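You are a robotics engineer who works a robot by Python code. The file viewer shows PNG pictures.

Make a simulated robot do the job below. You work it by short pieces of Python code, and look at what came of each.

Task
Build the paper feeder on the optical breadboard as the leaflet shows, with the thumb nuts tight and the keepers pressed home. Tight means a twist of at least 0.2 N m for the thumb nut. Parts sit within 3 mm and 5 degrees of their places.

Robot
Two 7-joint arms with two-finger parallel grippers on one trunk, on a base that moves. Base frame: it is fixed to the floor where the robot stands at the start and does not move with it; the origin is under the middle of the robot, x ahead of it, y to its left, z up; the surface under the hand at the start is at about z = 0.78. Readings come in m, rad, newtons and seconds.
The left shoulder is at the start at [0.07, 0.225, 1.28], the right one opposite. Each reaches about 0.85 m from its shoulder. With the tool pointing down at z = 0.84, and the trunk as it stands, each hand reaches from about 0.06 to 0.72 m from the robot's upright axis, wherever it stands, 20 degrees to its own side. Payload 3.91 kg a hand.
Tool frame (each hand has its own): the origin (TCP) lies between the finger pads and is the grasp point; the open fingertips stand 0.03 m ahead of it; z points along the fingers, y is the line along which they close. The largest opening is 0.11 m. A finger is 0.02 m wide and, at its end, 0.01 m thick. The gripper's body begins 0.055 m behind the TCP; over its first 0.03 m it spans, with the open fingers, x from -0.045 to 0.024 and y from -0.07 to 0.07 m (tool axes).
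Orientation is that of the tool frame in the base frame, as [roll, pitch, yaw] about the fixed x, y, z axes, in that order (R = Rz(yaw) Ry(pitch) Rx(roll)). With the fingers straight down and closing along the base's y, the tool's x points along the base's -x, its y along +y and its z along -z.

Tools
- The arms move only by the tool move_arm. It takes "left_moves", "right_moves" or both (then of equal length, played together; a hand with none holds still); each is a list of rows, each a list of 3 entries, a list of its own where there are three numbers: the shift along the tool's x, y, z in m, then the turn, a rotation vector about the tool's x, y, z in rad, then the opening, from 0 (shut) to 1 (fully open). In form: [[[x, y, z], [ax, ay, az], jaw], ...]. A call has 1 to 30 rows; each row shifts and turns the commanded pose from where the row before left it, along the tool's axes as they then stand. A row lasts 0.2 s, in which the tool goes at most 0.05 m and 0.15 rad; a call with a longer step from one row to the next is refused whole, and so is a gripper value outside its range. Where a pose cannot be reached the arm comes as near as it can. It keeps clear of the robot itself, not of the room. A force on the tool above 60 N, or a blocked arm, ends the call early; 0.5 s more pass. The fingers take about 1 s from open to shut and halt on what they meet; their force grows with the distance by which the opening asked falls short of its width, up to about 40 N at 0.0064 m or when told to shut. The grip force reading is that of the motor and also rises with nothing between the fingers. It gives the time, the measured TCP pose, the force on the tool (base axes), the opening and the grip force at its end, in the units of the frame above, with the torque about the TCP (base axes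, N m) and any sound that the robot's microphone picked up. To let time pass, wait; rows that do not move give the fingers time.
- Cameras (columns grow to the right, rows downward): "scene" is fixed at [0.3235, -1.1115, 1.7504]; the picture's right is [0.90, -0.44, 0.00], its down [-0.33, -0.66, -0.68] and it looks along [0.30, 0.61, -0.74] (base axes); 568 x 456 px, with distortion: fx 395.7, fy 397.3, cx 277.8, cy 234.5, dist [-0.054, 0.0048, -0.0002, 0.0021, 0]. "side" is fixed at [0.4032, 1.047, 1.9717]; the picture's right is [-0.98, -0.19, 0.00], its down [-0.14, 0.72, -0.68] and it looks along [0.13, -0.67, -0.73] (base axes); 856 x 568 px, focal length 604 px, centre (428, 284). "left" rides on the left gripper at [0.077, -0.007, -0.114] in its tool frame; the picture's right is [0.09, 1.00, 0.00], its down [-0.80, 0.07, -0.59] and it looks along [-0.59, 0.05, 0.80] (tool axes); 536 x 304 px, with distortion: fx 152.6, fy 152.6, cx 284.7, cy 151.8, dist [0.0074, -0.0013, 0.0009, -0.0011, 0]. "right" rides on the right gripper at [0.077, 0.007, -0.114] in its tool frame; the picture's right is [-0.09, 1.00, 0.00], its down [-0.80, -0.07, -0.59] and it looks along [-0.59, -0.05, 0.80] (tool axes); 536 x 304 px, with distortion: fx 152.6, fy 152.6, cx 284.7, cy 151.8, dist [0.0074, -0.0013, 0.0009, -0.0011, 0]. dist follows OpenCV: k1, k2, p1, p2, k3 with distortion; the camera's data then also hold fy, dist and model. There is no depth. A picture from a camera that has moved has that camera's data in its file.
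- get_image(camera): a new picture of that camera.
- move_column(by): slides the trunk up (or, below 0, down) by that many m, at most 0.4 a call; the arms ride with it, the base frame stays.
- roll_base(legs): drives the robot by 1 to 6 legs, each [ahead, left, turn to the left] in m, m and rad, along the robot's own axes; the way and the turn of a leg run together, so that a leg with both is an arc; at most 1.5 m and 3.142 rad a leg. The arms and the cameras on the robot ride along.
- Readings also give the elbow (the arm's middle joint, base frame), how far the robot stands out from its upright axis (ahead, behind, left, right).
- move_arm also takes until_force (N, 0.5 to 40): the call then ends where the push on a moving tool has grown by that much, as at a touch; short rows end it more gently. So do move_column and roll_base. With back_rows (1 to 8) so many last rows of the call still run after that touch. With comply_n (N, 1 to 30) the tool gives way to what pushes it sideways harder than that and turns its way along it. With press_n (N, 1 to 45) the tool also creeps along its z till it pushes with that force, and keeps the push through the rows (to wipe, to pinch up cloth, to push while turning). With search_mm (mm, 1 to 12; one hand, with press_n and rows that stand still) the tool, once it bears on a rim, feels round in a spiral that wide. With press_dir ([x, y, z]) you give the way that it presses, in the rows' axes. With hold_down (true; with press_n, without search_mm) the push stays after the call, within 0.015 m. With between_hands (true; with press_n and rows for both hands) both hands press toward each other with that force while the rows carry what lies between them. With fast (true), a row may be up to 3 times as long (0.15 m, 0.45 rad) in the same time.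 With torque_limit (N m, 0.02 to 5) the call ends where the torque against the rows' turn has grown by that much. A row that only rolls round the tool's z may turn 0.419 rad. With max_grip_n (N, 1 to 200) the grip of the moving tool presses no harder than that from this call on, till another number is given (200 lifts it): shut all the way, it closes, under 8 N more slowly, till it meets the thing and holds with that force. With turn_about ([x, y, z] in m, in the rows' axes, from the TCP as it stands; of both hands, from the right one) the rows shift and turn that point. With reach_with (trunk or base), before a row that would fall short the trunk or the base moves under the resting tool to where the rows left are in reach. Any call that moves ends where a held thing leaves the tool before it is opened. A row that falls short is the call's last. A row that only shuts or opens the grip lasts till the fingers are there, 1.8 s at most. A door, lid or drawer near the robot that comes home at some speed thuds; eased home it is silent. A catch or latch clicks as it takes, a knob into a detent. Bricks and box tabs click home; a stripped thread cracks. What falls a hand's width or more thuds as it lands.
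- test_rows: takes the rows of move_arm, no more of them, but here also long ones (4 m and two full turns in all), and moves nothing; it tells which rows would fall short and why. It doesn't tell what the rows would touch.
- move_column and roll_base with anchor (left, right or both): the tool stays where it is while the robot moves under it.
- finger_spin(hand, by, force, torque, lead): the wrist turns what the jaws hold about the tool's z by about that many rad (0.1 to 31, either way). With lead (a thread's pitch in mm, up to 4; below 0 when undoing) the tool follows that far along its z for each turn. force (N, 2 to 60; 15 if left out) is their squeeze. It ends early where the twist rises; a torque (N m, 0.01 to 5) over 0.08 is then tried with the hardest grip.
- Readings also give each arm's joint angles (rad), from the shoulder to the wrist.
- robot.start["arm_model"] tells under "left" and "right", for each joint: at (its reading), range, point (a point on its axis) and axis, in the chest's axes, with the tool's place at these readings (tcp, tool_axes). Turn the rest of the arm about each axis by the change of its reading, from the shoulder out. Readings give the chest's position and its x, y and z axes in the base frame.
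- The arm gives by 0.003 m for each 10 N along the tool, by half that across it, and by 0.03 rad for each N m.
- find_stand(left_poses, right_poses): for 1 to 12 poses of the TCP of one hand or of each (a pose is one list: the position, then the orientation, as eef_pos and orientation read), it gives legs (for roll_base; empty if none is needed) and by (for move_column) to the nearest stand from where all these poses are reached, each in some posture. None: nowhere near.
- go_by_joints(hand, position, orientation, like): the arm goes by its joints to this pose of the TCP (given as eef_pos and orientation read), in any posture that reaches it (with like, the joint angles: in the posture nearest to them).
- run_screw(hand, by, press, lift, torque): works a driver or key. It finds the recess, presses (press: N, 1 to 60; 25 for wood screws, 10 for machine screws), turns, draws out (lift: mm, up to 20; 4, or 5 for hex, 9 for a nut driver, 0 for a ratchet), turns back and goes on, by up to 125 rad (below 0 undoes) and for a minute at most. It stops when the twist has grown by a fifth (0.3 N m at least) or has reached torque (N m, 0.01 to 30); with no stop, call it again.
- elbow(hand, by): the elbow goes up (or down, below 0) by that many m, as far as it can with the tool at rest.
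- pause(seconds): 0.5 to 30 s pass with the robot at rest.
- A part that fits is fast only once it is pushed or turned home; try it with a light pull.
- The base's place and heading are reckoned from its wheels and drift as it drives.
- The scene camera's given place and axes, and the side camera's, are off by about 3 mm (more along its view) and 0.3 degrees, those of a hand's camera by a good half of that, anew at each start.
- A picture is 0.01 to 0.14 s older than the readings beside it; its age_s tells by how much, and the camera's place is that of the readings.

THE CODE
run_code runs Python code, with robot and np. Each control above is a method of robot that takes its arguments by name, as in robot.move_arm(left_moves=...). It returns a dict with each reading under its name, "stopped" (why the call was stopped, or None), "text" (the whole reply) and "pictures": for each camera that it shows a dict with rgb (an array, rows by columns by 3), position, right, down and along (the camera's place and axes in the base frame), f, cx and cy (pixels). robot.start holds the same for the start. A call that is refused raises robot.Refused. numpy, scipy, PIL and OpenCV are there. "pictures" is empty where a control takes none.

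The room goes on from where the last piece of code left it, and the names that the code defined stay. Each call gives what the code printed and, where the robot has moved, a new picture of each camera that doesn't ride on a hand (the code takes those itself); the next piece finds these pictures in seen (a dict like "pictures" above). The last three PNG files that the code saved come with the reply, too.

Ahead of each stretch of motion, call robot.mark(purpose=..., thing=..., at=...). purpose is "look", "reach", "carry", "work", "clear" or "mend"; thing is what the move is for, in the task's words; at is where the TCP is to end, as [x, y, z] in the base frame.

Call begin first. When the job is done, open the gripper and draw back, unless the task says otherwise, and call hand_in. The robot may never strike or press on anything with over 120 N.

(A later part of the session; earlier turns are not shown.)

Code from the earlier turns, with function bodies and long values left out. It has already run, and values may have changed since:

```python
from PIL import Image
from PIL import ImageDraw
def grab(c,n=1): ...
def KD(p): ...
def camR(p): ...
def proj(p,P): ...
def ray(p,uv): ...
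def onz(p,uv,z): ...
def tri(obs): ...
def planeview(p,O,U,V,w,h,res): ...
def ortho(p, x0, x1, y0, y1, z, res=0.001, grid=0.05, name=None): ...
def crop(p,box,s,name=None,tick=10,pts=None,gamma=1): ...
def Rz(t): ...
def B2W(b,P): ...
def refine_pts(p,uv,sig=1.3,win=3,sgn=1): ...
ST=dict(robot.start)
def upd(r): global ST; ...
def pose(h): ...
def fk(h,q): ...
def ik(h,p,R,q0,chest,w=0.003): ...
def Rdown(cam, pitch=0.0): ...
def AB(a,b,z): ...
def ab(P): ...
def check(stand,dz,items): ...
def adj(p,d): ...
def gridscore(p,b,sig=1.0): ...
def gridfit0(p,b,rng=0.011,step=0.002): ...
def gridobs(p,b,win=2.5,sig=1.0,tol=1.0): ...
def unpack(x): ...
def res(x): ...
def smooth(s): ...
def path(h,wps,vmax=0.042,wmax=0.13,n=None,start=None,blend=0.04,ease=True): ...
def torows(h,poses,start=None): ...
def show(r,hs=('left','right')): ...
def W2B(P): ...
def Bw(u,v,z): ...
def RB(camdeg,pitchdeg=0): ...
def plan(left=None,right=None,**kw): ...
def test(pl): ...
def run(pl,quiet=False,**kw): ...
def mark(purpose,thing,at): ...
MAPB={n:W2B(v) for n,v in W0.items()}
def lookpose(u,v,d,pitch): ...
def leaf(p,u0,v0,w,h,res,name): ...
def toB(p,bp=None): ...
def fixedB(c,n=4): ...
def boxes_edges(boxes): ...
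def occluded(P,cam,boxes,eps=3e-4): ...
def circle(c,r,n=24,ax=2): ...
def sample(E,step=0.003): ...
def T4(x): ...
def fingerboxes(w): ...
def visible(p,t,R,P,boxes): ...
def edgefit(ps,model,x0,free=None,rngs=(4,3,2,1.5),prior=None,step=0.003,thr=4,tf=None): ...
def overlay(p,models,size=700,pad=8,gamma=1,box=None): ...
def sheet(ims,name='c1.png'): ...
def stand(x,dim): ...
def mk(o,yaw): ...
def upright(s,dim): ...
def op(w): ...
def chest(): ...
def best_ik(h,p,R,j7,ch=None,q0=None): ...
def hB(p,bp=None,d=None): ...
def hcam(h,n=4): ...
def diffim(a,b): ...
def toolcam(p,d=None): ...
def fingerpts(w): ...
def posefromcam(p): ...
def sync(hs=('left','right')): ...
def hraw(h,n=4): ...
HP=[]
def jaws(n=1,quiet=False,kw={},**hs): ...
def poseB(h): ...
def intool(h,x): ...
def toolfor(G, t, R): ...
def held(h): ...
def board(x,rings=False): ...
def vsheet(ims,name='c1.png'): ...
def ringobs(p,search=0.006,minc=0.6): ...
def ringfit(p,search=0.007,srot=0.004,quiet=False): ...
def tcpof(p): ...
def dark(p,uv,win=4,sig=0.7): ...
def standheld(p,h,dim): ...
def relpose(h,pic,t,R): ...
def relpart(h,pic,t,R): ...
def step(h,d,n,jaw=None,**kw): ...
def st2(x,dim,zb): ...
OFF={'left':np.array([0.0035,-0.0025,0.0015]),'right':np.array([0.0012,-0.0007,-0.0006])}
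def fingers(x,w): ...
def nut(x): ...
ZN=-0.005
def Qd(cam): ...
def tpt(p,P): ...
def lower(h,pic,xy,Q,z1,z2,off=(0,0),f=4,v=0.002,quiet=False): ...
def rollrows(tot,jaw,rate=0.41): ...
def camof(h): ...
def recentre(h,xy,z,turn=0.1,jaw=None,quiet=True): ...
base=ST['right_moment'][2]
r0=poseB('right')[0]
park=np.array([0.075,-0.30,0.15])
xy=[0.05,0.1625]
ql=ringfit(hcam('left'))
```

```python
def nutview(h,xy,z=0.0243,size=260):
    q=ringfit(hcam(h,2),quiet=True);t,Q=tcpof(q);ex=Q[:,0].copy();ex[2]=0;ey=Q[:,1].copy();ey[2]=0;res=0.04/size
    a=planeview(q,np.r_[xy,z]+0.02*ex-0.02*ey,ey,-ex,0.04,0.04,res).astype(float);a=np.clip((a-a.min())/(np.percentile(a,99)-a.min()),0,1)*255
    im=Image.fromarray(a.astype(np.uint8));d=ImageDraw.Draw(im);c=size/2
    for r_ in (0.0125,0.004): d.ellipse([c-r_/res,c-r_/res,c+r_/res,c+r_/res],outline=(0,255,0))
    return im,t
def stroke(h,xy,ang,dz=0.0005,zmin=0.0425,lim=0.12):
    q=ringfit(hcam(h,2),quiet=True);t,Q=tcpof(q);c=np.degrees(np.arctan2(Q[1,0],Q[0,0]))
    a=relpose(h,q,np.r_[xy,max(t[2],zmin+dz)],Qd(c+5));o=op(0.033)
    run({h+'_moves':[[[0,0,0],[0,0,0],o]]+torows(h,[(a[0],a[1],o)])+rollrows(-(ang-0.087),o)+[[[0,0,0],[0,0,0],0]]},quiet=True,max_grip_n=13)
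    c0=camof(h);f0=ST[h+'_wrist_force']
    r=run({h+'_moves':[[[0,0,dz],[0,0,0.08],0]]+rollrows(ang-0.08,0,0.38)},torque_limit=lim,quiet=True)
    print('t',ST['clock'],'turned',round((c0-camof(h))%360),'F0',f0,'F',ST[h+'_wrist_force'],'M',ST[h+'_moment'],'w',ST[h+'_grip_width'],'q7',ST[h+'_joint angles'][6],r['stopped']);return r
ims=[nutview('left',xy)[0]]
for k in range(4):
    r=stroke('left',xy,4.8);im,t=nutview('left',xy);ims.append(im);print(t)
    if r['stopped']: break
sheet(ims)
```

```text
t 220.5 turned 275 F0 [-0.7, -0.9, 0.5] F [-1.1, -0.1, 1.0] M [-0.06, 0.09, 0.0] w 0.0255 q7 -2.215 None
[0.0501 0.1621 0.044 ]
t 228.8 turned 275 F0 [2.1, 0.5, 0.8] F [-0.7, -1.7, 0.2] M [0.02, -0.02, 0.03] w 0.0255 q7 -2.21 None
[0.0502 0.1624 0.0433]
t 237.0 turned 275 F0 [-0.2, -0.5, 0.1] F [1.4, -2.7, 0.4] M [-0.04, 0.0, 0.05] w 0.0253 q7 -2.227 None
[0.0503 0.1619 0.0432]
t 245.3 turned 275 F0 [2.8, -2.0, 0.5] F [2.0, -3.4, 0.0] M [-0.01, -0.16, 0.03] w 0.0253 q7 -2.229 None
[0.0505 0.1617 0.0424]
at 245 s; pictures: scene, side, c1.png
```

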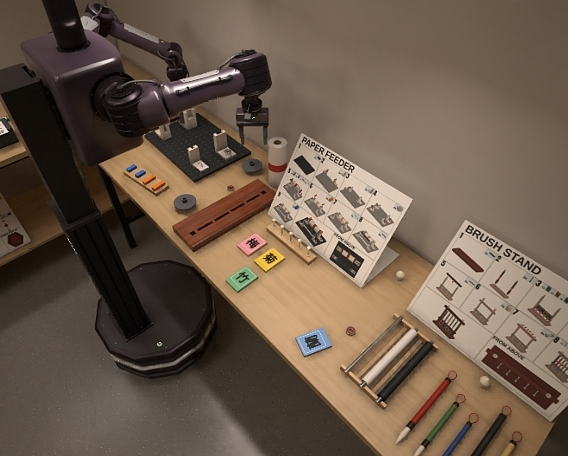

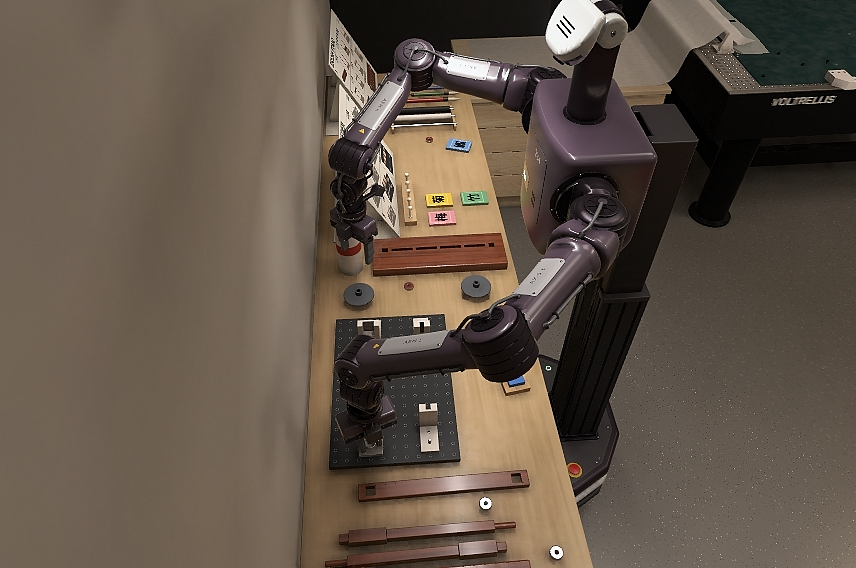

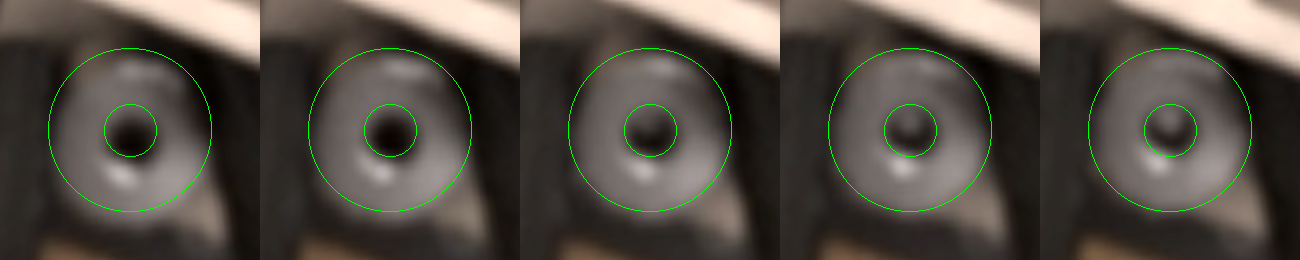

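```python
def room(h):
    q7=ST[h+'_joint angles'][6];return (q7+2.9) if h=='left' else (2.9-q7)
def tighten(h,xy,goal=0.32):
    if room(h)<1.9:
        o=op(0.033);run({h+'_moves':[[[0,0,0],[0,0,0],o]]+rollrows(-2.2,o)},quiet=True)
    run({h+'_moves':[[[0,0,0],[0,0,0],0]]},max_grip_n=200,quiet=True)
    for k in range(6):
        m=ST[h+'_moment'][2];ang=min(max((goal-max(m,0.0))/0.2*(0.65 if k==0 else 0.9),0.15),1.1,room(h)+0.3)
        n=int(np.ceil(ang/0.09));c0=camof(h)
        r=run({h+'_moves':[[[0,0,0],[0,0,round(ang/n,4)],0]]*n},torque_limit=round(max(goal+0.1-m,0.08),3),quiet=True)
        print(' tighten',round((c0-camof(h))%360),'M',ST[h+'_moment'],'F',ST[h+'_wrist_force'],'q7',ST[h+'_joint angles'][6],r['stopped'],[l for l in r['text'].split('\n') if 'sound' in l or 'crack' in l])
        if ST[h+'_moment'][2]>=goal-0.025 or r['stopped'] or room(h)<-0.1: break
ims=[]
for k in range(2):
    r=stroke('left',xy,4.8);im,t=nutview('left',xy);ims.append(im);print(t)
    if r['stopped']: break
if r['stopped']: tighten('left',xy);ims.append(nutview('left',xy)[0])
sheet(ims)
```

```text
t 253.8 turned 164 F0 [2.8, -2.1, 0.2] F [1.0, -0.7, -0.3] M [-0.02, -0.05, -0.06] w 0.0249 q7 -0.419 stopped in row 10 (left hand): the torque grew by the amount asked; the commanded pose is now the measured one
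[0.0511 0.1638 0.0423]
 tighten 57 M [0.06, -0.05, 0.22] F [0.8, -2.6, -0.3] q7 -1.358 None []
 tighten 26 M [0.03, -0.02, 0.24] F [0.3, -4.4, 0.4] q7 -1.784 None []
 tighten 20 M [-0.04, -0.1, 0.25] F [-1.1, -5.1, -0.1] q7 -2.121 None []
 tighten 18 M [0.06, -0.01, 0.29] F [0.5, -2.7, 0.5] q7 -2.419 None []
 tighten 9 M [-0.02, 0.01, 0.39] F [-1.6, -1.3, 0.6] q7 -2.55 None []
at 262 s; pictures: scene, side, c1.png
```

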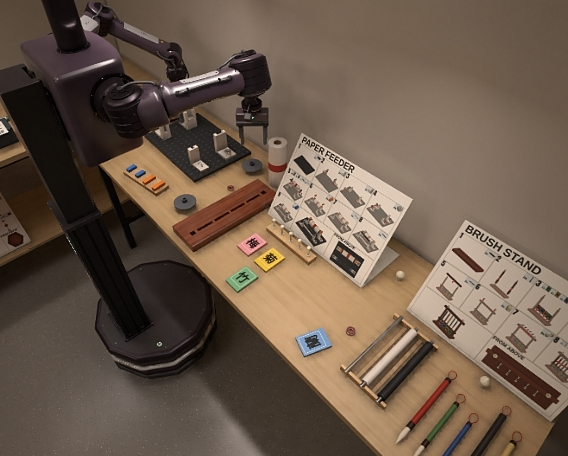

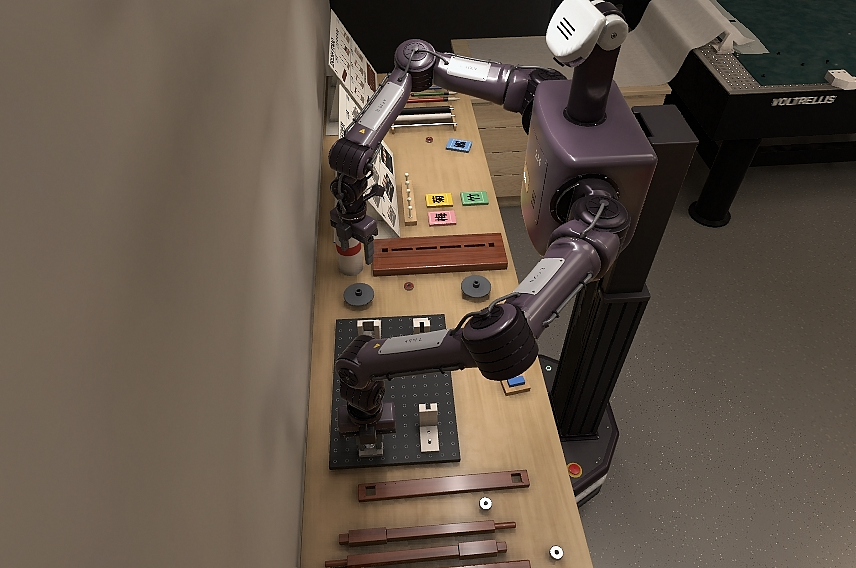

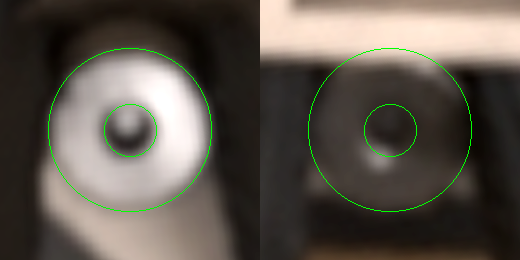

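```python
l0=poseB('left')[0];c0=camof('left');print(c0)
hl=np.r_[MAPB['nut2'][:2],0.045]-OFF['left']
mark('clear','thumb nut',Bw(*(l0+[0,0,0.04])))
jaws(left=op(0.036),quiet=True)
lw=[(Bw(*(l0+[0,0.003,0.045])),RB(c0+25)),(Bw(-0.06,0.245,0.095),RB(10)),(Bw(*(hl+[0,0,0.02])),RB(85)),(Bw(*hl),RB(90),op(0.042))]
pl=plan(left=lw,vmax=0.035,wmax=0.25,blend=0.02);r=test(pl)
if 'every row' in r['text']:
    mark('reach','thumb nut',Bw(*hl));run(pl,fast=True)
    ql=hcam('left');overlay(ql,[nut([*(MAPB['nut2']-OFF['left'])[:2],-0.006,0.0125])],600,pad=25).save('c1.png')
```

```text
-87.92902265173754
14 rows
every row is in reach
left p [0.3885 0.5284 0.8439] B [-0.1812  0.2958  0.0465] cam 90.0 zax [ 0.0028  0.0038 -1.    ] F [0.1, 0.4, -0.1] M [0.0, 0.02, 0.02] w 0.0418 g 0.1 q [ 1.44  1.78 -2.01  1.9  -1.02 -0.15  0.06]
t 266.9 stopped: None | left joints allow a turn about the tool's z of: [2.967, -2.967]
at 267 s; pictures: scene, side, c1.png
```

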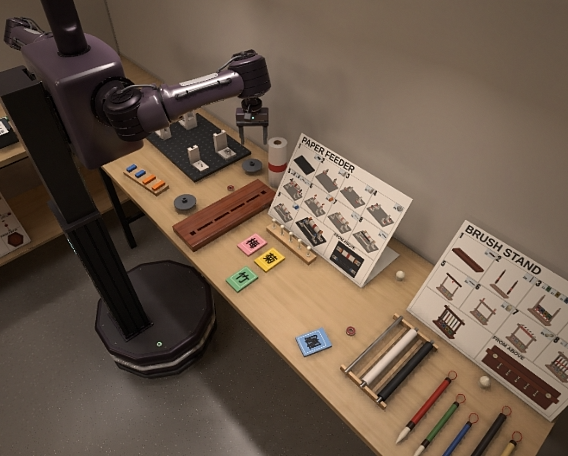

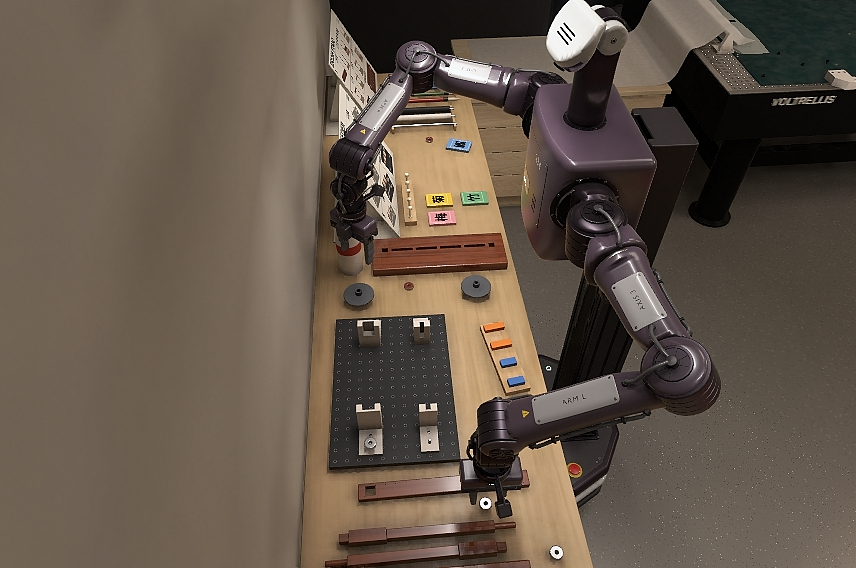

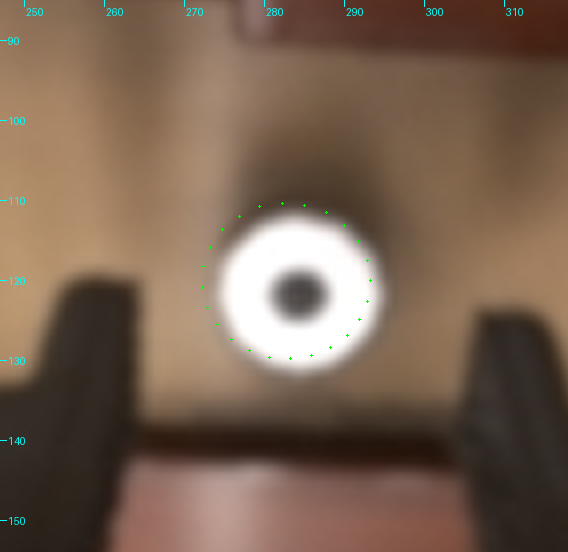

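```python
def picknut(h,q,uv):
    n_=onz(q,uv,ZN-0.0005);c=camof(h);a=relpose(h,q,np.r_[n_[:2],0.0135],Qd(c))
    mark('reach','thumb nut',a[0]);run(plan(**{h:[(*a,op(0.035))]},n=3),quiet=True)
    q=hcam(h);t=tcpof(q)[0];im=overlay(q,[nut([*tpt(q,[0,0,t[2]-ZN+0.0005]),0.0125])],400,pad=10)
    x=edgefit([q],nut,[*tpt(q,[0,0,t[2]-ZN+0.0005]),0.012],free=[0,1,3],rngs=(3,2,1.5),step=0.002)
    e=tcpof(q)[1].T@(x[:3]-t);print('tcp',t,'nut in tool',e);return im,e
im,e=picknut('left',ql,(284.4,121.8))
if abs(e[0])<0.0016:
    jaws(left=0)
    l0=poseB('left')[0];xy=[-0.075,0.1625];tl=np.array([*xy,0.062])-OFF['left']
    lw=[(Bw(*(l0+[0,0,0.05])),RB(105)),(Bw(*(tl+[0,0,0.014])),RB(185)),(Bw(*tl),RB(190))]
    pl=plan(left=lw,vmax=0.035,wmax=0.145,blend=0.02);r=test(pl)
    if 'every row' in r['text'] and ST['left_grip_width']>0.02:
        mark('carry','thumb nut',Bw(*tl));run(pl)
        ql=ringfit(hcam('left'));print(tcpof(ql))
        sheet([im,overlay(ql,[nut([*tpt(ql,[0,0,0.0195]),0.0125]),nut([*xy,0.0205,0.003])],500,pad=15,gamma=0.7)])
else: im.save('c1.png')
```

```text
fit [-0.1814  0.2961 -0.0055  0.0119] n 24 med 0.14
tcp [-0.1816  0.2975  0.0131] nut in tool [-0.0014  0.0003  0.0186]
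left p [0.3872 0.527  0.8107] B [-0.1828  0.2948  0.0133] cam 89.9 zax [-0.0003 -0.0011 -1.    ] F [-0.1, -0.9, 3.3] M [-0.01, -0.01, -0.03] w 0.0244 g 39.7 q [ 1.38  1.68 -2.1   1.82 -0.86 -0.14  0.07]
t 268.6 stopped: None | left joints allow a turn about the tool's z of: [2.967, -2.967]
14 rows
every row is in reach
left p [0.519  0.4277 0.855 ] B [-0.0793  0.1663  0.0576] cam -170.1 zax [ 0.0038 -0.0011 -1.    ] F [0.6, 0.0, 0.0] M [0.0, 0.0, 0.0] w 0.0244 g 39.9 q [ 1.41  1.31 -1.95  1.89 -1.07 -0.2   2.28]
t 271.9 stopped: None | left joints allow a turn about the tool's z of: [5.411, -0.698]
left rings 60 res 0.1 tcp shift mm [ 4.5 -2.7 -0. ] rot [-0.0023  0.0027 -0.0033]
(array([-0.0757,  0.1648,  0.059 ]), array([[-0.986 , -0.1668,  0.0011],
       [-0.1668,  0.986 , -0.0012],
       [-0.0009, -0.0014, -1.    ]]))
at 272 s; pictures: scene, side, c1.png
```

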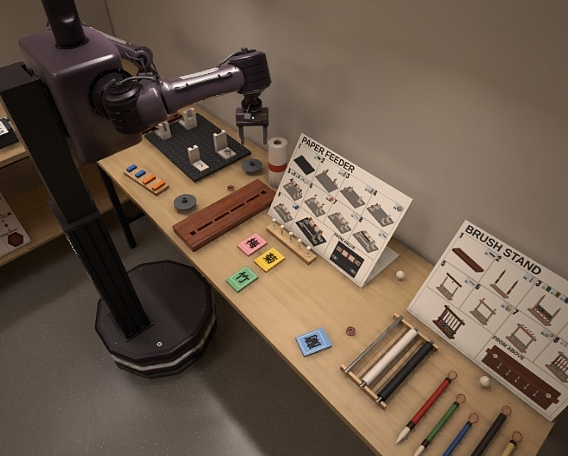

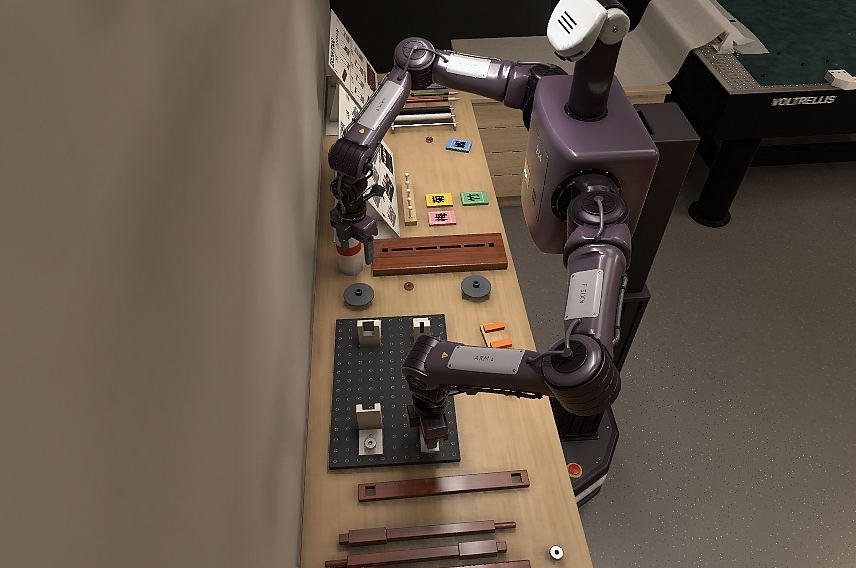

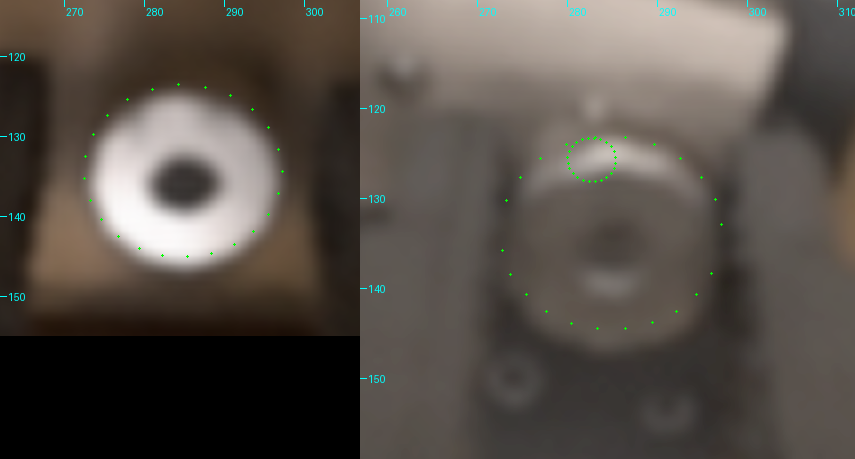

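```python
def fitnut(h,q,xy,off):
    mark('carry','thumb nut',Bw(*xy,0.046))
    r=lower(h,q,xy,Qd(camof(h)),0.0565,0.041,off=off,quiet=True)
    im,t=nutview(h,xy);print('touch',t,ST[h+'_wrist_force'],r['stopped']);ims=[im]
    if t[2]>0.0495: return ims,False
    mark('work','thumb nut',Bw(*xy,0.043))
    run({h+'_moves':[[[0,0,0.0008],[0,0,0.05],0]]},max_grip_n=13,quiet=True)
    r=run({h+'_moves':rollrows(min(4.7,room(h)-0.6),0,0.36)},torque_limit=0.15,quiet=True);print(ST[h+'_wrist_force'],ST[h+'_moment'],r['stopped'])
    for k in range(7):
        if r['stopped']: break
        r=stroke(h,xy,4.8);im,t=nutview(h,xy);ims.append(im)
    return ims,bool(r['stopped'])
ims,ok=fitnut('left',ql,xy,(-0.001,0))
sheet(ims)
```

```text
touch [-0.0747  0.1625  0.0449] [0.4, 1.1, 0.9] stopped in row 10 (left hand): the force on the tool changed by as much as was asked; the commanded pose now lies on the row's line, as far along as the tool got
[-2.6, 1.8, -2.4] [0.03, 0.08, 0.02] None
t 286.5 turned 275 F0 [-0.8, 2.7, 0.7] F [-2.8, 2.7, 1.0] M [0.02, 0.01, 0.04] w 0.0253 q7 -2.3 None
t 295.2 turned 276 F0 [0.6, 2.4, -0.2] F [-3.1, 0.0, -0.1] M [0.08, 0.02, 0.01] w 0.0253 q7 -2.286 None
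t 303.5 turned 275 F0 [-0.5, -1.4, -0.2] F [-3.1, 1.5, 0.7] M [-0.02, 0.12, 0.01] w 0.0253 q7 -2.306 None
t 311.9 turned 276 F0 [-1.3, -0.4, 1.1] F [-1.5, -0.2, -1.0] M [-0.06, 0.08, 0.0] w 0.0252 q7 -2.307 None
t 318.9 turned 82 F0 [0.1, -0.5, -0.4] F [-1.2, -1.3, -0.2] M [0.01, -0.05, -0.08] w 0.025 q7 1.023 stopped in row 6 (left hand): the torque grew by the amount asked; the commanded pose is now the measured one
at 319 s; pictures: scene, side, c1.png
```

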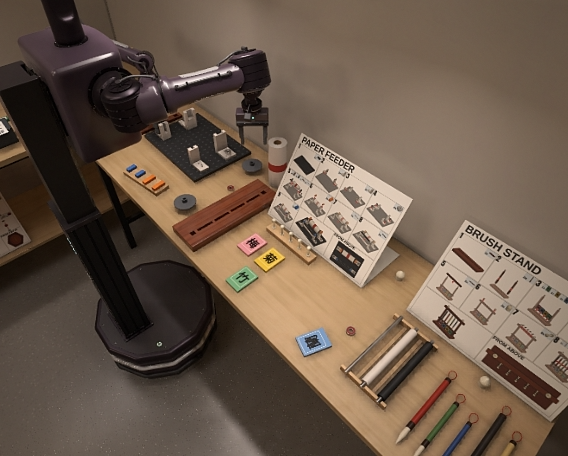

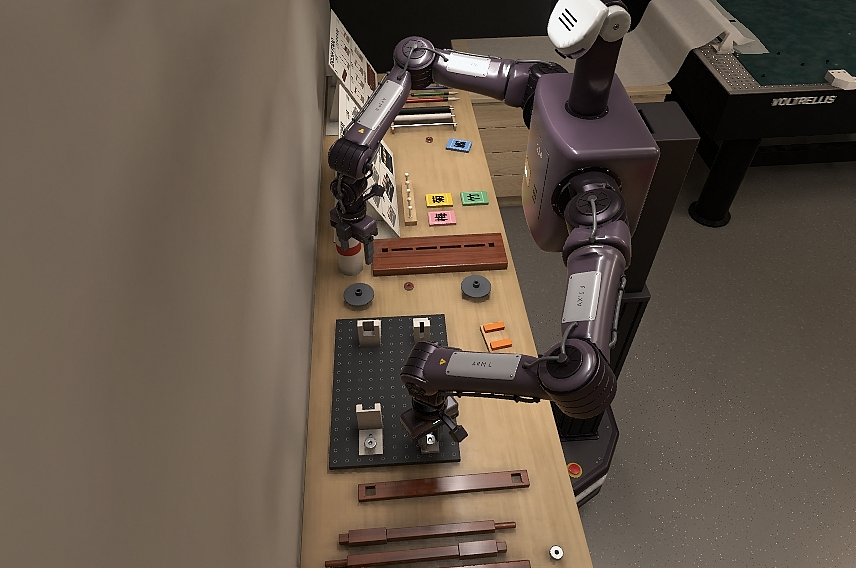

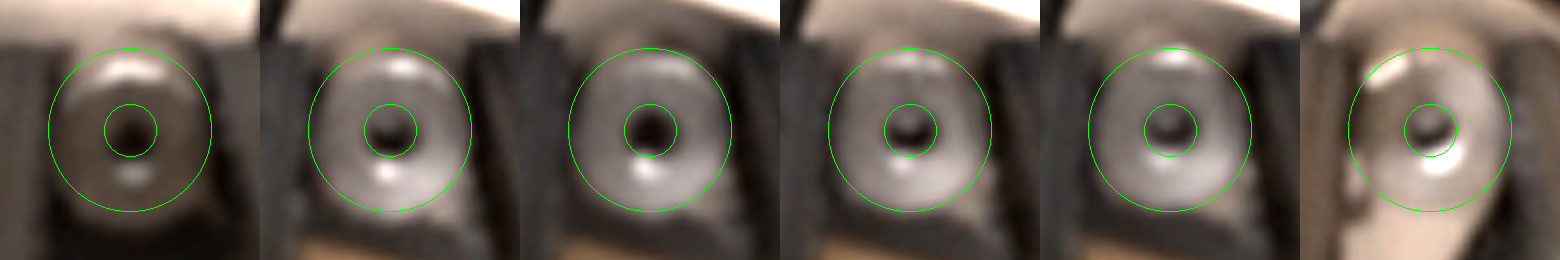

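```python
def tighten(h,ang=1.9):
    if room(h)<ang+0.2:
        o=op(0.033);run({h+'_moves':[[[0,0,0],[0,0,0],o]]+rollrows(-2.3,o)},quiet=True)
    run({h+'_moves':[[[0,0,0],[0,0,0],0]]},max_grip_n=200,quiet=True)
    c0=camof(h);n=int(np.ceil(ang/0.1))
    r=run({h+'_moves':[[[0,0,0],[0,0,round(ang/n,4)],0]]*n},torque_limit=0.5,quiet=True)
    print(' tighten',round((c0-camof(h))%360),'M',ST[h+'_moment'],'F',ST[h+'_wrist_force'],'w',ST[h+'_grip_width'],'q7',ST[h+'_joint angles'][6],r['stopped'],[l for l in r['text'].split('\n') if 'sound' in l or 'crack' in l])
tighten('left')
```

```text
tighten 109 M [-0.04, 0.07, 0.35] F [-3.7, 0.8, 0.9] w 0.0245 q7 -0.852 None []
at 324 s; pictures: scene, side
```

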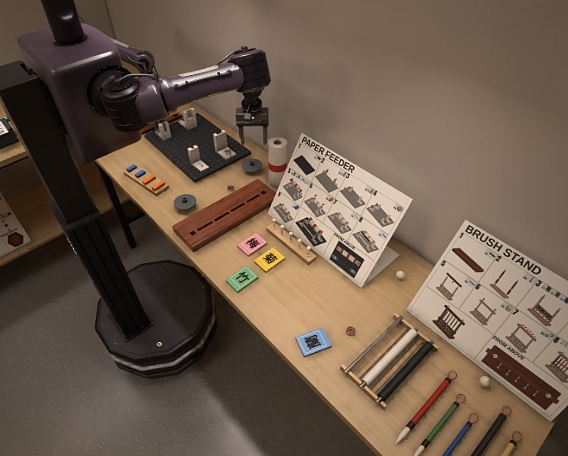

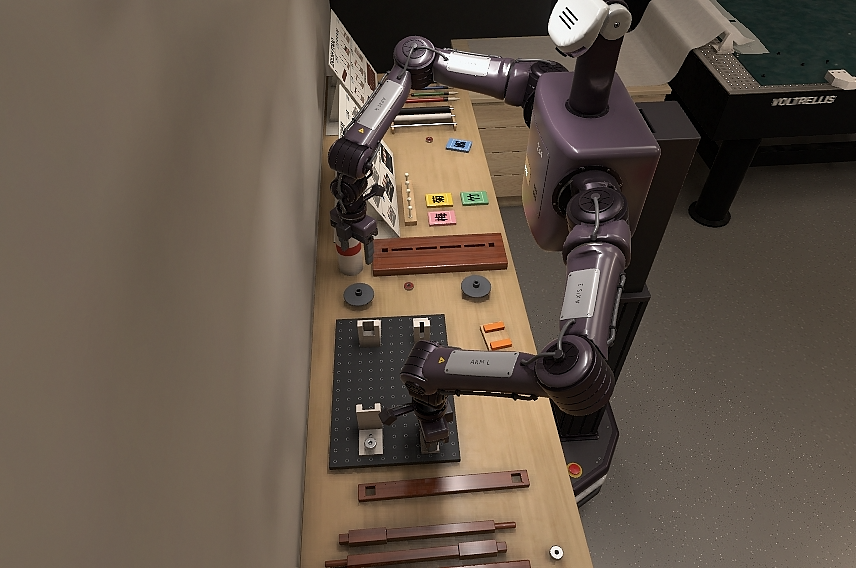

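```python
l0=poseB('left')[0];c0=camof('left');print(c0)
hl=np.r_[MAPB['nut3'][:2],0.045]-OFF['left']
mark('clear','thumb nut',Bw(*(l0+[0,0,0.04])))
jaws(left=op(0.036),quiet=True)
lw=[(Bw(*(l0+[0,0.003,0.045])),RB(c0+12)),(Bw(*(hl+[0.01,-0.01,0.03])),RB(85)),(Bw(*hl),RB(90),op(0.042))]
pl=plan(left=lw,vmax=0.04,wmax=0.145,blend=0.02);r=test(pl)
if 'every row' in r['text']:
    mark('reach','thumb nut',Bw(*hl));run(pl)
    ql=hcam('left');x=edgefit([ql],nut,[*(MAPB['nut3']-OFF['left'])[:2],-0.0055,0.012],free=[0,1],rngs=(6,4,3,2),step=0.002);print(proj(ql,x[:3]))
    overlay(ql,[nut(x)],500,pad=25).save('c1.png')
```

```text
11.877415093061968
12 rows
every row is in reach
left p [0.2441 0.6012 0.8428] B [-0.3035  0.4017  0.0454] cam 90.3 zax [-0.0006 -0.0001 -1.    ] F [1.1, 0.2, 0.2] M [-0.02, 0.04, 0.04] w 0.0415 g 0.1 q [ 1.37  2.03 -2.11  1.69 -0.84  0.   -0.36]
t 327.6 stopped: None | left joints allow a turn about the tool's z of: [2.793, -3.665]
fit [-0.3036  0.3971 -0.0055  0.012 ] n 24 med 0.13
[284.5883 124.3227]
at 328 s; pictures: scene, side, c1.png
```

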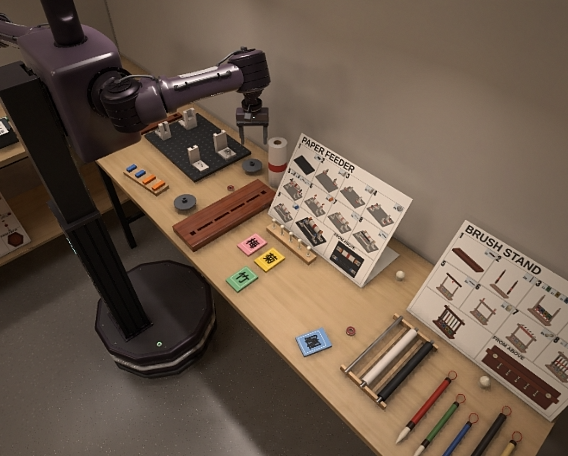

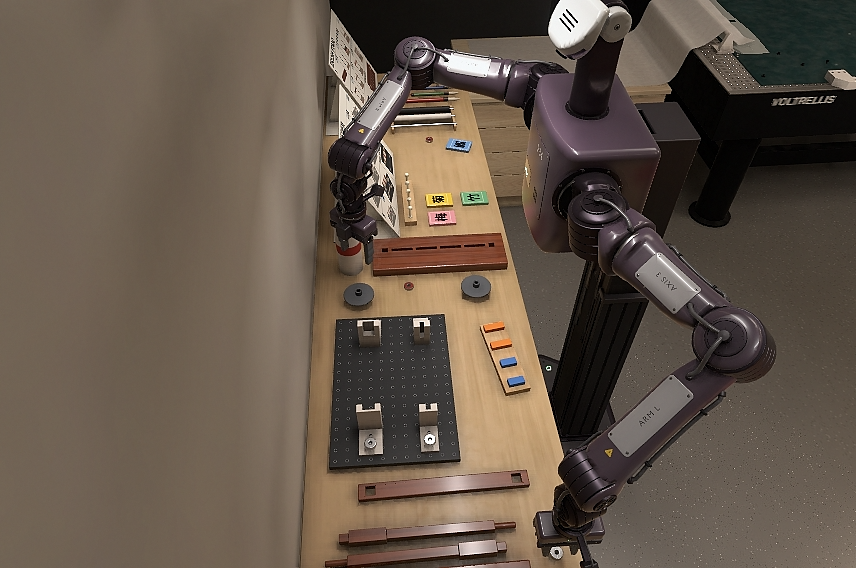

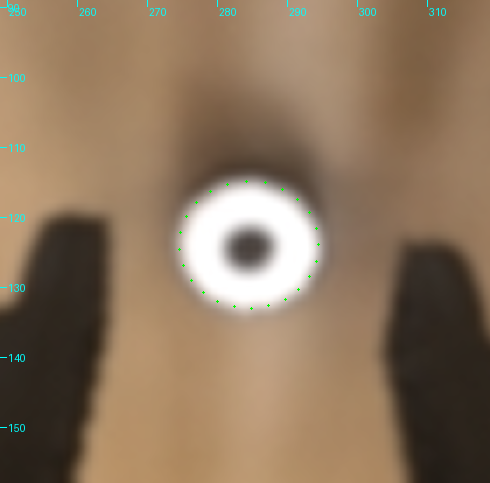

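```python
im,e=picknut('left',ql,(284.6,124.6))
if abs(e[0])<0.0018:
    jaws(left=0,quiet=True)
    l0=poseB('left')[0];xy=[-0.075,-0.1625];tl=np.array([*xy,0.062])-OFF['left']
    lw=[(Bw(*(l0+[0,0,0.06])),None),(Bw(-0.17,0.0,0.10),RB(115)),(Bw(-0.125,-0.168,0.085),RB(135)),(Bw(*(tl+[0,0,0.01])),RB(140)),(Bw(*tl),RB(140))]
    pl=plan(left=lw,vmax=0.044,wmax=0.145,blend=0.025);r=test(pl)
    if 'every row' in r['text'] and ST['left_grip_width']>0.02:
        mark('carry','thumb nut',Bw(*tl));run(pl)
        ql=ringfit(hcam('left'));print(tcpof(ql))
        sheet([im,overlay(ql,[nut([*tpt(ql,[0,0,0.0195]),0.0125]),nut([*xy,0.0205,0.003])],500,pad=15,gamma=0.7)])
else: im.save('c1.png')
```

```text
fit [-0.3037  0.3978 -0.0055  0.0118] n 24 med 0.11
tcp [-0.3047  0.3972  0.0129] nut in tool [0.0005 0.001  0.0184]
18 rows
every row is in reach
left p [0.6015 0.1129 0.8547] B [-0.0762 -0.1591  0.0573] cam 139.9 zax [-0.0007  0.0054 -1.    ] F [0.1, 0.4, -0.5] M [0.01, -0.01, 0.0] w 0.0245 g 39.5 q [ 1.4   0.33 -1.92  1.77 -1.2  -0.25  2.29]
t 334.0 stopped: None | left joints allow a turn about the tool's z of: [5.585, -0.873]
left rings 68 res 0.1 tcp shift mm [ 1.9 -3.   0.2] rot [-0.0019  0.0013 -0.0033]
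(array([-0.0733, -0.1588,  0.058 ]), array([[-0.7613,  0.6484,  0.0009],
       [ 0.6484,  0.7613,  0.0029],
       [ 0.0012,  0.0029, -1.    ]]))
at 334 s; pictures: scene, side, c1.png
```

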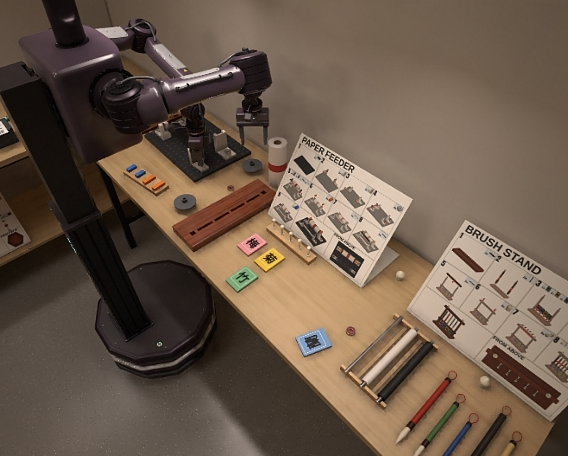

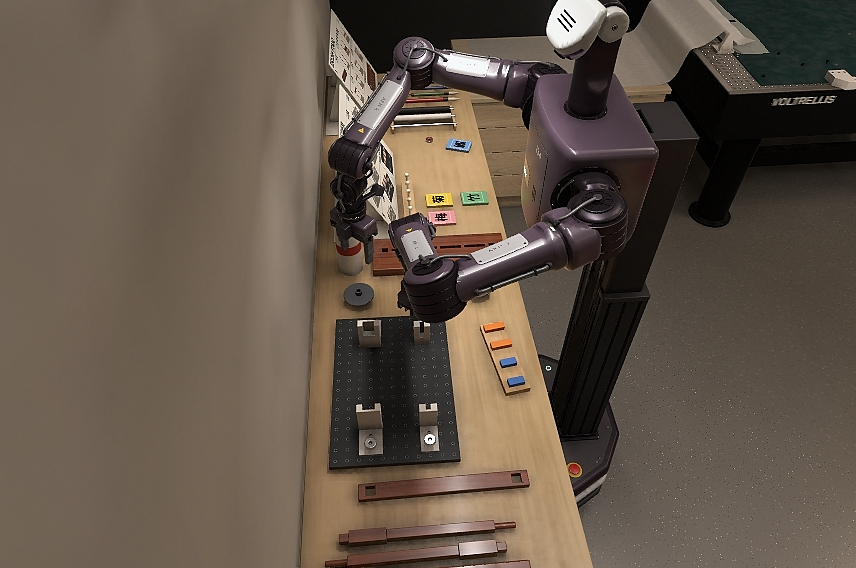

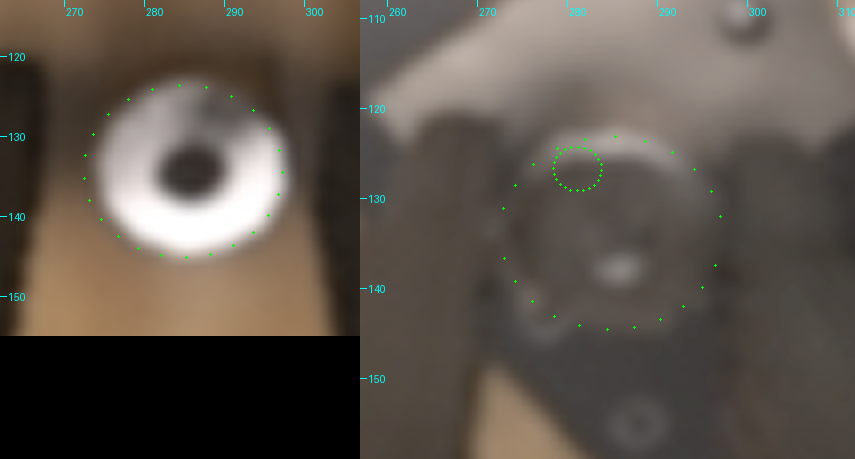

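```python
r=test({'left_moves':[[[0,0,0.013],[0,0,0],0]]+rollrows(4.8,0)})
if 'every row' in r['text']:
    ims,ok=fitnut('left',ql,xy,(0.0005,0))
    if ok: tighten('left');ims.append(nutview('left',xy)[0])
    sheet(ims)
```

```text
14 rows
every row is in reach
touch [-0.0759 -0.1629  0.0519] [-0.2, 0.6, -1.2] stopped in row 7 (left hand): the force on the tool changed by as much as was asked; the commanded pose now lies on the row's line, as far along as the tool got
at 336 s; pictures: scene, side, c1.png
```

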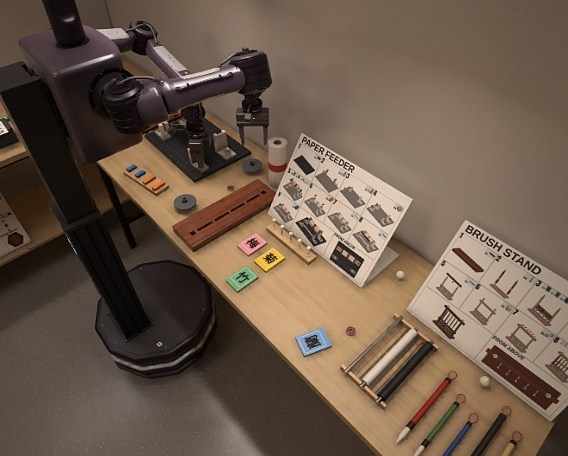

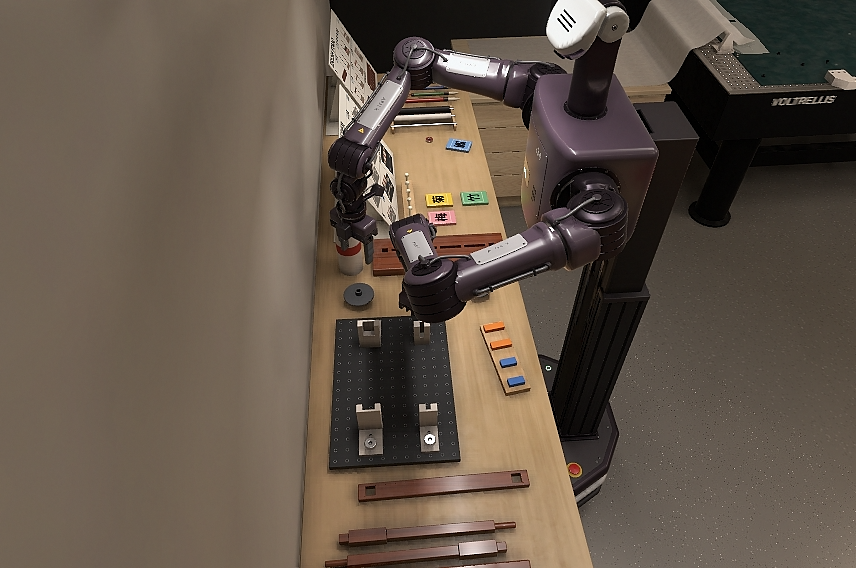

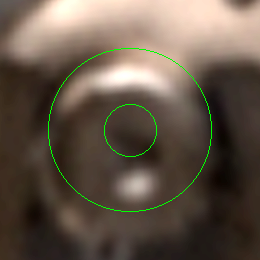

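```python
ql=ringfit(hcam('left'));t,Q=tcpof(ql);print(t)
a1=relpose('left',ql,np.r_[xy,0.0525]-Q@[0.0002,0,0],Qd(140));a=relpose('left',ql,np.r_[xy,0.041]-Q@[0.0002,0,0],Qd(140))
mark('mend','thumb nut',a[0])
r=run({'left_moves':torows('left',[(a1[0],a1[1],0)]*2+[(a1[0]+(a[0]-a1[0])*s,a[1],0) for s in np.linspace(1/7,1,7)])},until_force=4)
im,t=nutview('left',xy);print(t);im.save('c1.png')
```

```text
left rings 63 res 0.09 tcp shift mm [ 2.8 -1.9 -0.3] rot [-0.001   0.0002 -0.0034]
[-0.0759 -0.1628  0.052 ]
left p [0.6039 0.1096 0.8414] B [-0.0746 -0.1629  0.044 ] cam 140.3 zax [-0.0042 -0.0042 -1.    ] F [0.5, 1.4, -0.5] M [-0.02, 0.0, 0.02] w 0.0245 g 40.4 q [ 1.36  0.31 -1.93  1.73 -1.18 -0.26  2.28]
t 338.1 stopped: stopped in row 8 (left hand): the force on the tool changed by as much as was asked; the commanded pose now lies on the row's line, as far along as the tool got | left joints allow a turn about the tool's z of: [5.585, -0.873] stopped in row 8 (left hand): the force on the tool changed by as much as was asked; the commanded pose now lies on the row's line, as far along as the tool got
[-0.0734 -0.1635  0.0448]
at 338 s; pictures: scene, side, c1.png
```

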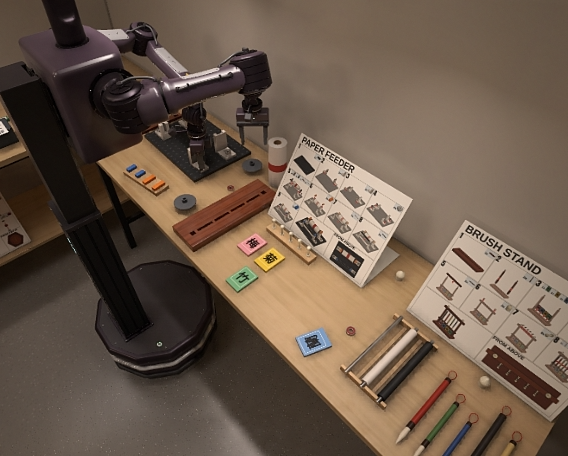

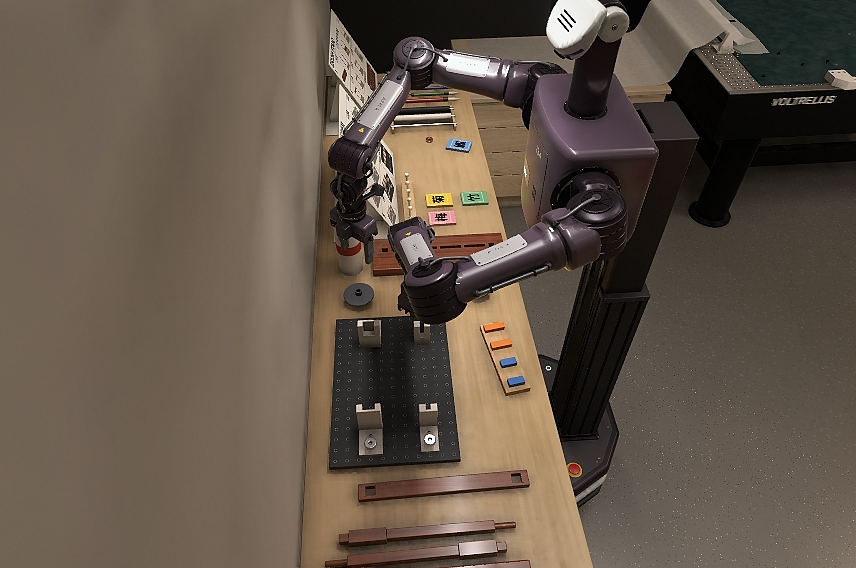

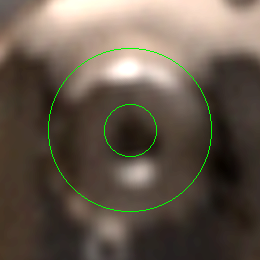

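```python
h='left';ims=[]
mark('work','thumb nut',Bw(*xy,0.043))
run({h+'_moves':[[[0.0005,0,0.0008],[0,0,0.05],0]]},max_grip_n=13,quiet=True)
r=run({h+'_moves':rollrows(4.6,0,0.36)},torque_limit=0.15,quiet=True);print(ST[h+'_wrist_force'],ST[h+'_moment'],r['stopped'])
for k in range(7):
    if r['stopped']: break
    r=stroke(h,xy,4.8);im,t=nutview(h,xy);ims.append(im)
if r['stopped'] and k>=4: tighten('left');ims.append(nutview('left',xy)[0])
sheet(ims)
```

```text
[-1.0, 3.3, -0.2] [-0.02, -0.03, 0.03] None
t 350.6 turned 275 F0 [1.0, 1.7, -0.5] F [-0.5, 4.2, -0.3] M [0.06, 0.09, 0.03] w 0.0254 q7 -2.213 None
t 359.2 turned 275 F0 [1.9, 0.7, 0.4] F [-2.0, 4.4, 1.2] M [0.08, 0.06, 0.02] w 0.0252 q7 -2.178 None
t 367.9 turned 275 F0 [-0.4, 2.5, 0.0] F [0.1, 5.0, 0.4] M [0.08, 0.0, 0.01] w 0.025 q7 -2.187 None
t 377.4 turned 275 F0 [2.8, 2.5, -0.5] F [0.3, 2.6, -0.4] M [0.08, -0.08, 0.0] w 0.0246 q7 -2.208 None
t 384.6 turned 86 F0 [1.4, 3.2, -0.7] F [-1.8, -1.7, -0.1] M [-0.05, 0.03, -0.06] w 0.0246 q7 1.037 stopped in row 6 (left hand): the torque grew by the amount asked; the commanded pose is now the measured one
 tighten 108 M [0.05, 0.13, 0.34] F [-2.1, 3.5, -0.1] w 0.0245 q7 -0.726 None []
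at 390 s; pictures: scene, side, c1.png
```

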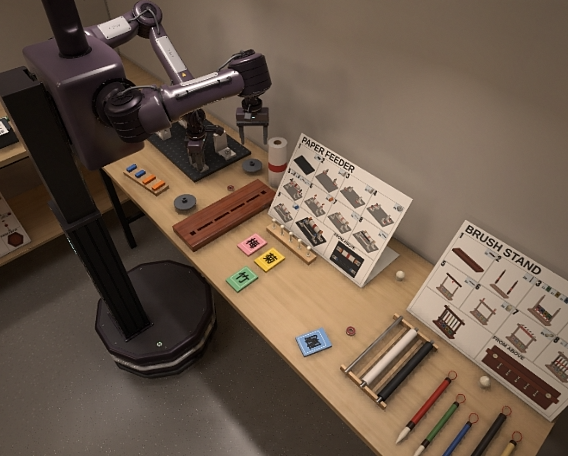

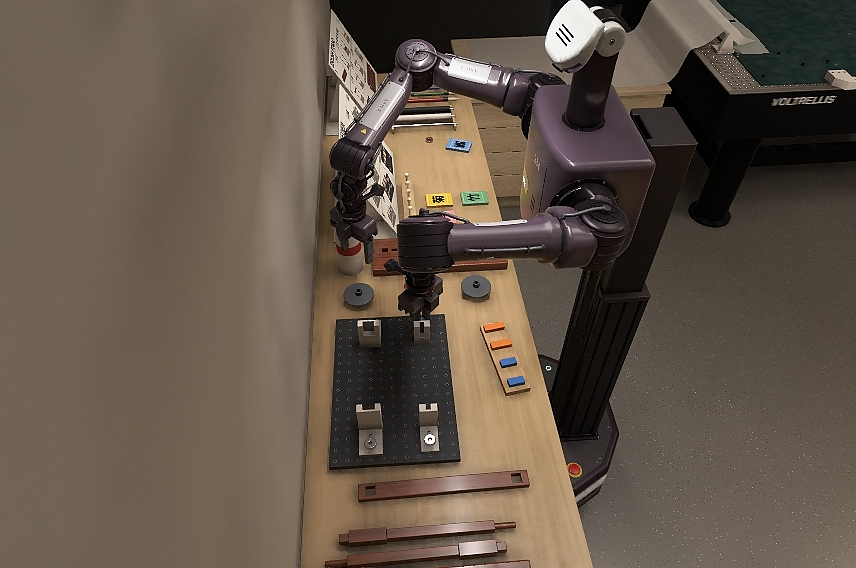

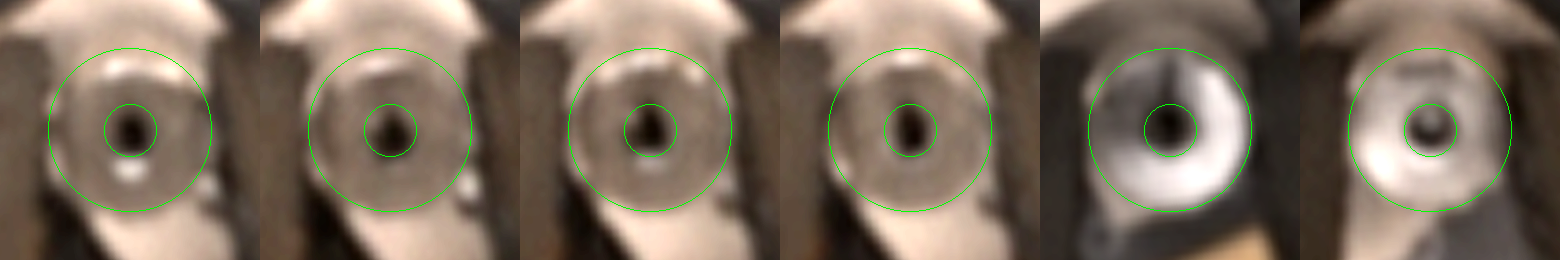

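```python
qr=hcam('right',6);ql=ringfit(hcam('left',6))
vsheet([Image.fromarray(qr['rgb'][:190]).resize((1608,570),Image.BICUBIC),Image.fromarray(ql['rgb'][:190]).resize((1608,570),Image.BICUBIC)])
# most oblique close views of the flanges so far
c=[]
for p in HP:
    q=hB(p)
    for n in ('flange1','flange2'):
        P=MAPB[n]-[0,0,0.015];uv=proj(q,P);d=q['position']-P;dist=np.linalg.norm(d)
        if np.isfinite(uv[0]) and 25<uv[0]<510 and 15<uv[1]<150 and dist<0.45 and visible(q,np.zeros(3),np.eye(3),P[None],[])[0]: c.append((round(np.degrees(np.arccos(d[2]/dist)),1),round(dist,2),p['id'],n))
c.sort(reverse=True);print(c[:12])
ims=[]
for a,d,i,n in c[:40:8]:
    q=hB(HP[i]);uv=proj(q,MAPB[n]-[0,0,0.015]);ims.append(crop(q,(uv[0]-40,uv[1]-30,uv[0]+40,uv[1]+30),4,tick=0,gamma=0.7))
sheet(ims,'c2.png')
```

```text
left rings 39 res 0.11 tcp shift mm [ 2.9 -1.5  1.1] rot [-0.0001 -0.0017 -0.0005]
[(np.float64(53.1), np.float64(0.26), 78, 'flange1'), (np.float64(53.1), np.float64(0.26), 77, 'flange1'), (np.float64(53.0), np.float64(0.26), 82, 'flange1'), (np.float64(53.0), np.float64(0.26), 81, 'flange1'), (np.float64(52.9), np.float64(0.26), 80, 'flange1'), (np.float64(52.9), np.float64(0.26), 79, 'flange1'), (np.float64(52.9), np.float64(0.26), 74, 'flange1'), (np.float64(52.8), np.float64(0.26), 76, 'flange1'), (np.float64(52.8), np.float64(0.26), 75, 'flange1'), (np.float64(50.5), np.float64(0.25), 73, 'flange2'), (np.float64(49.1), np.float64(0.26), 70, 'flange2'), (np.float64(49.0), np.float64(0.25), 72, 'flange2')]
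at 390 s; pictures: c1.png, c2.png
```

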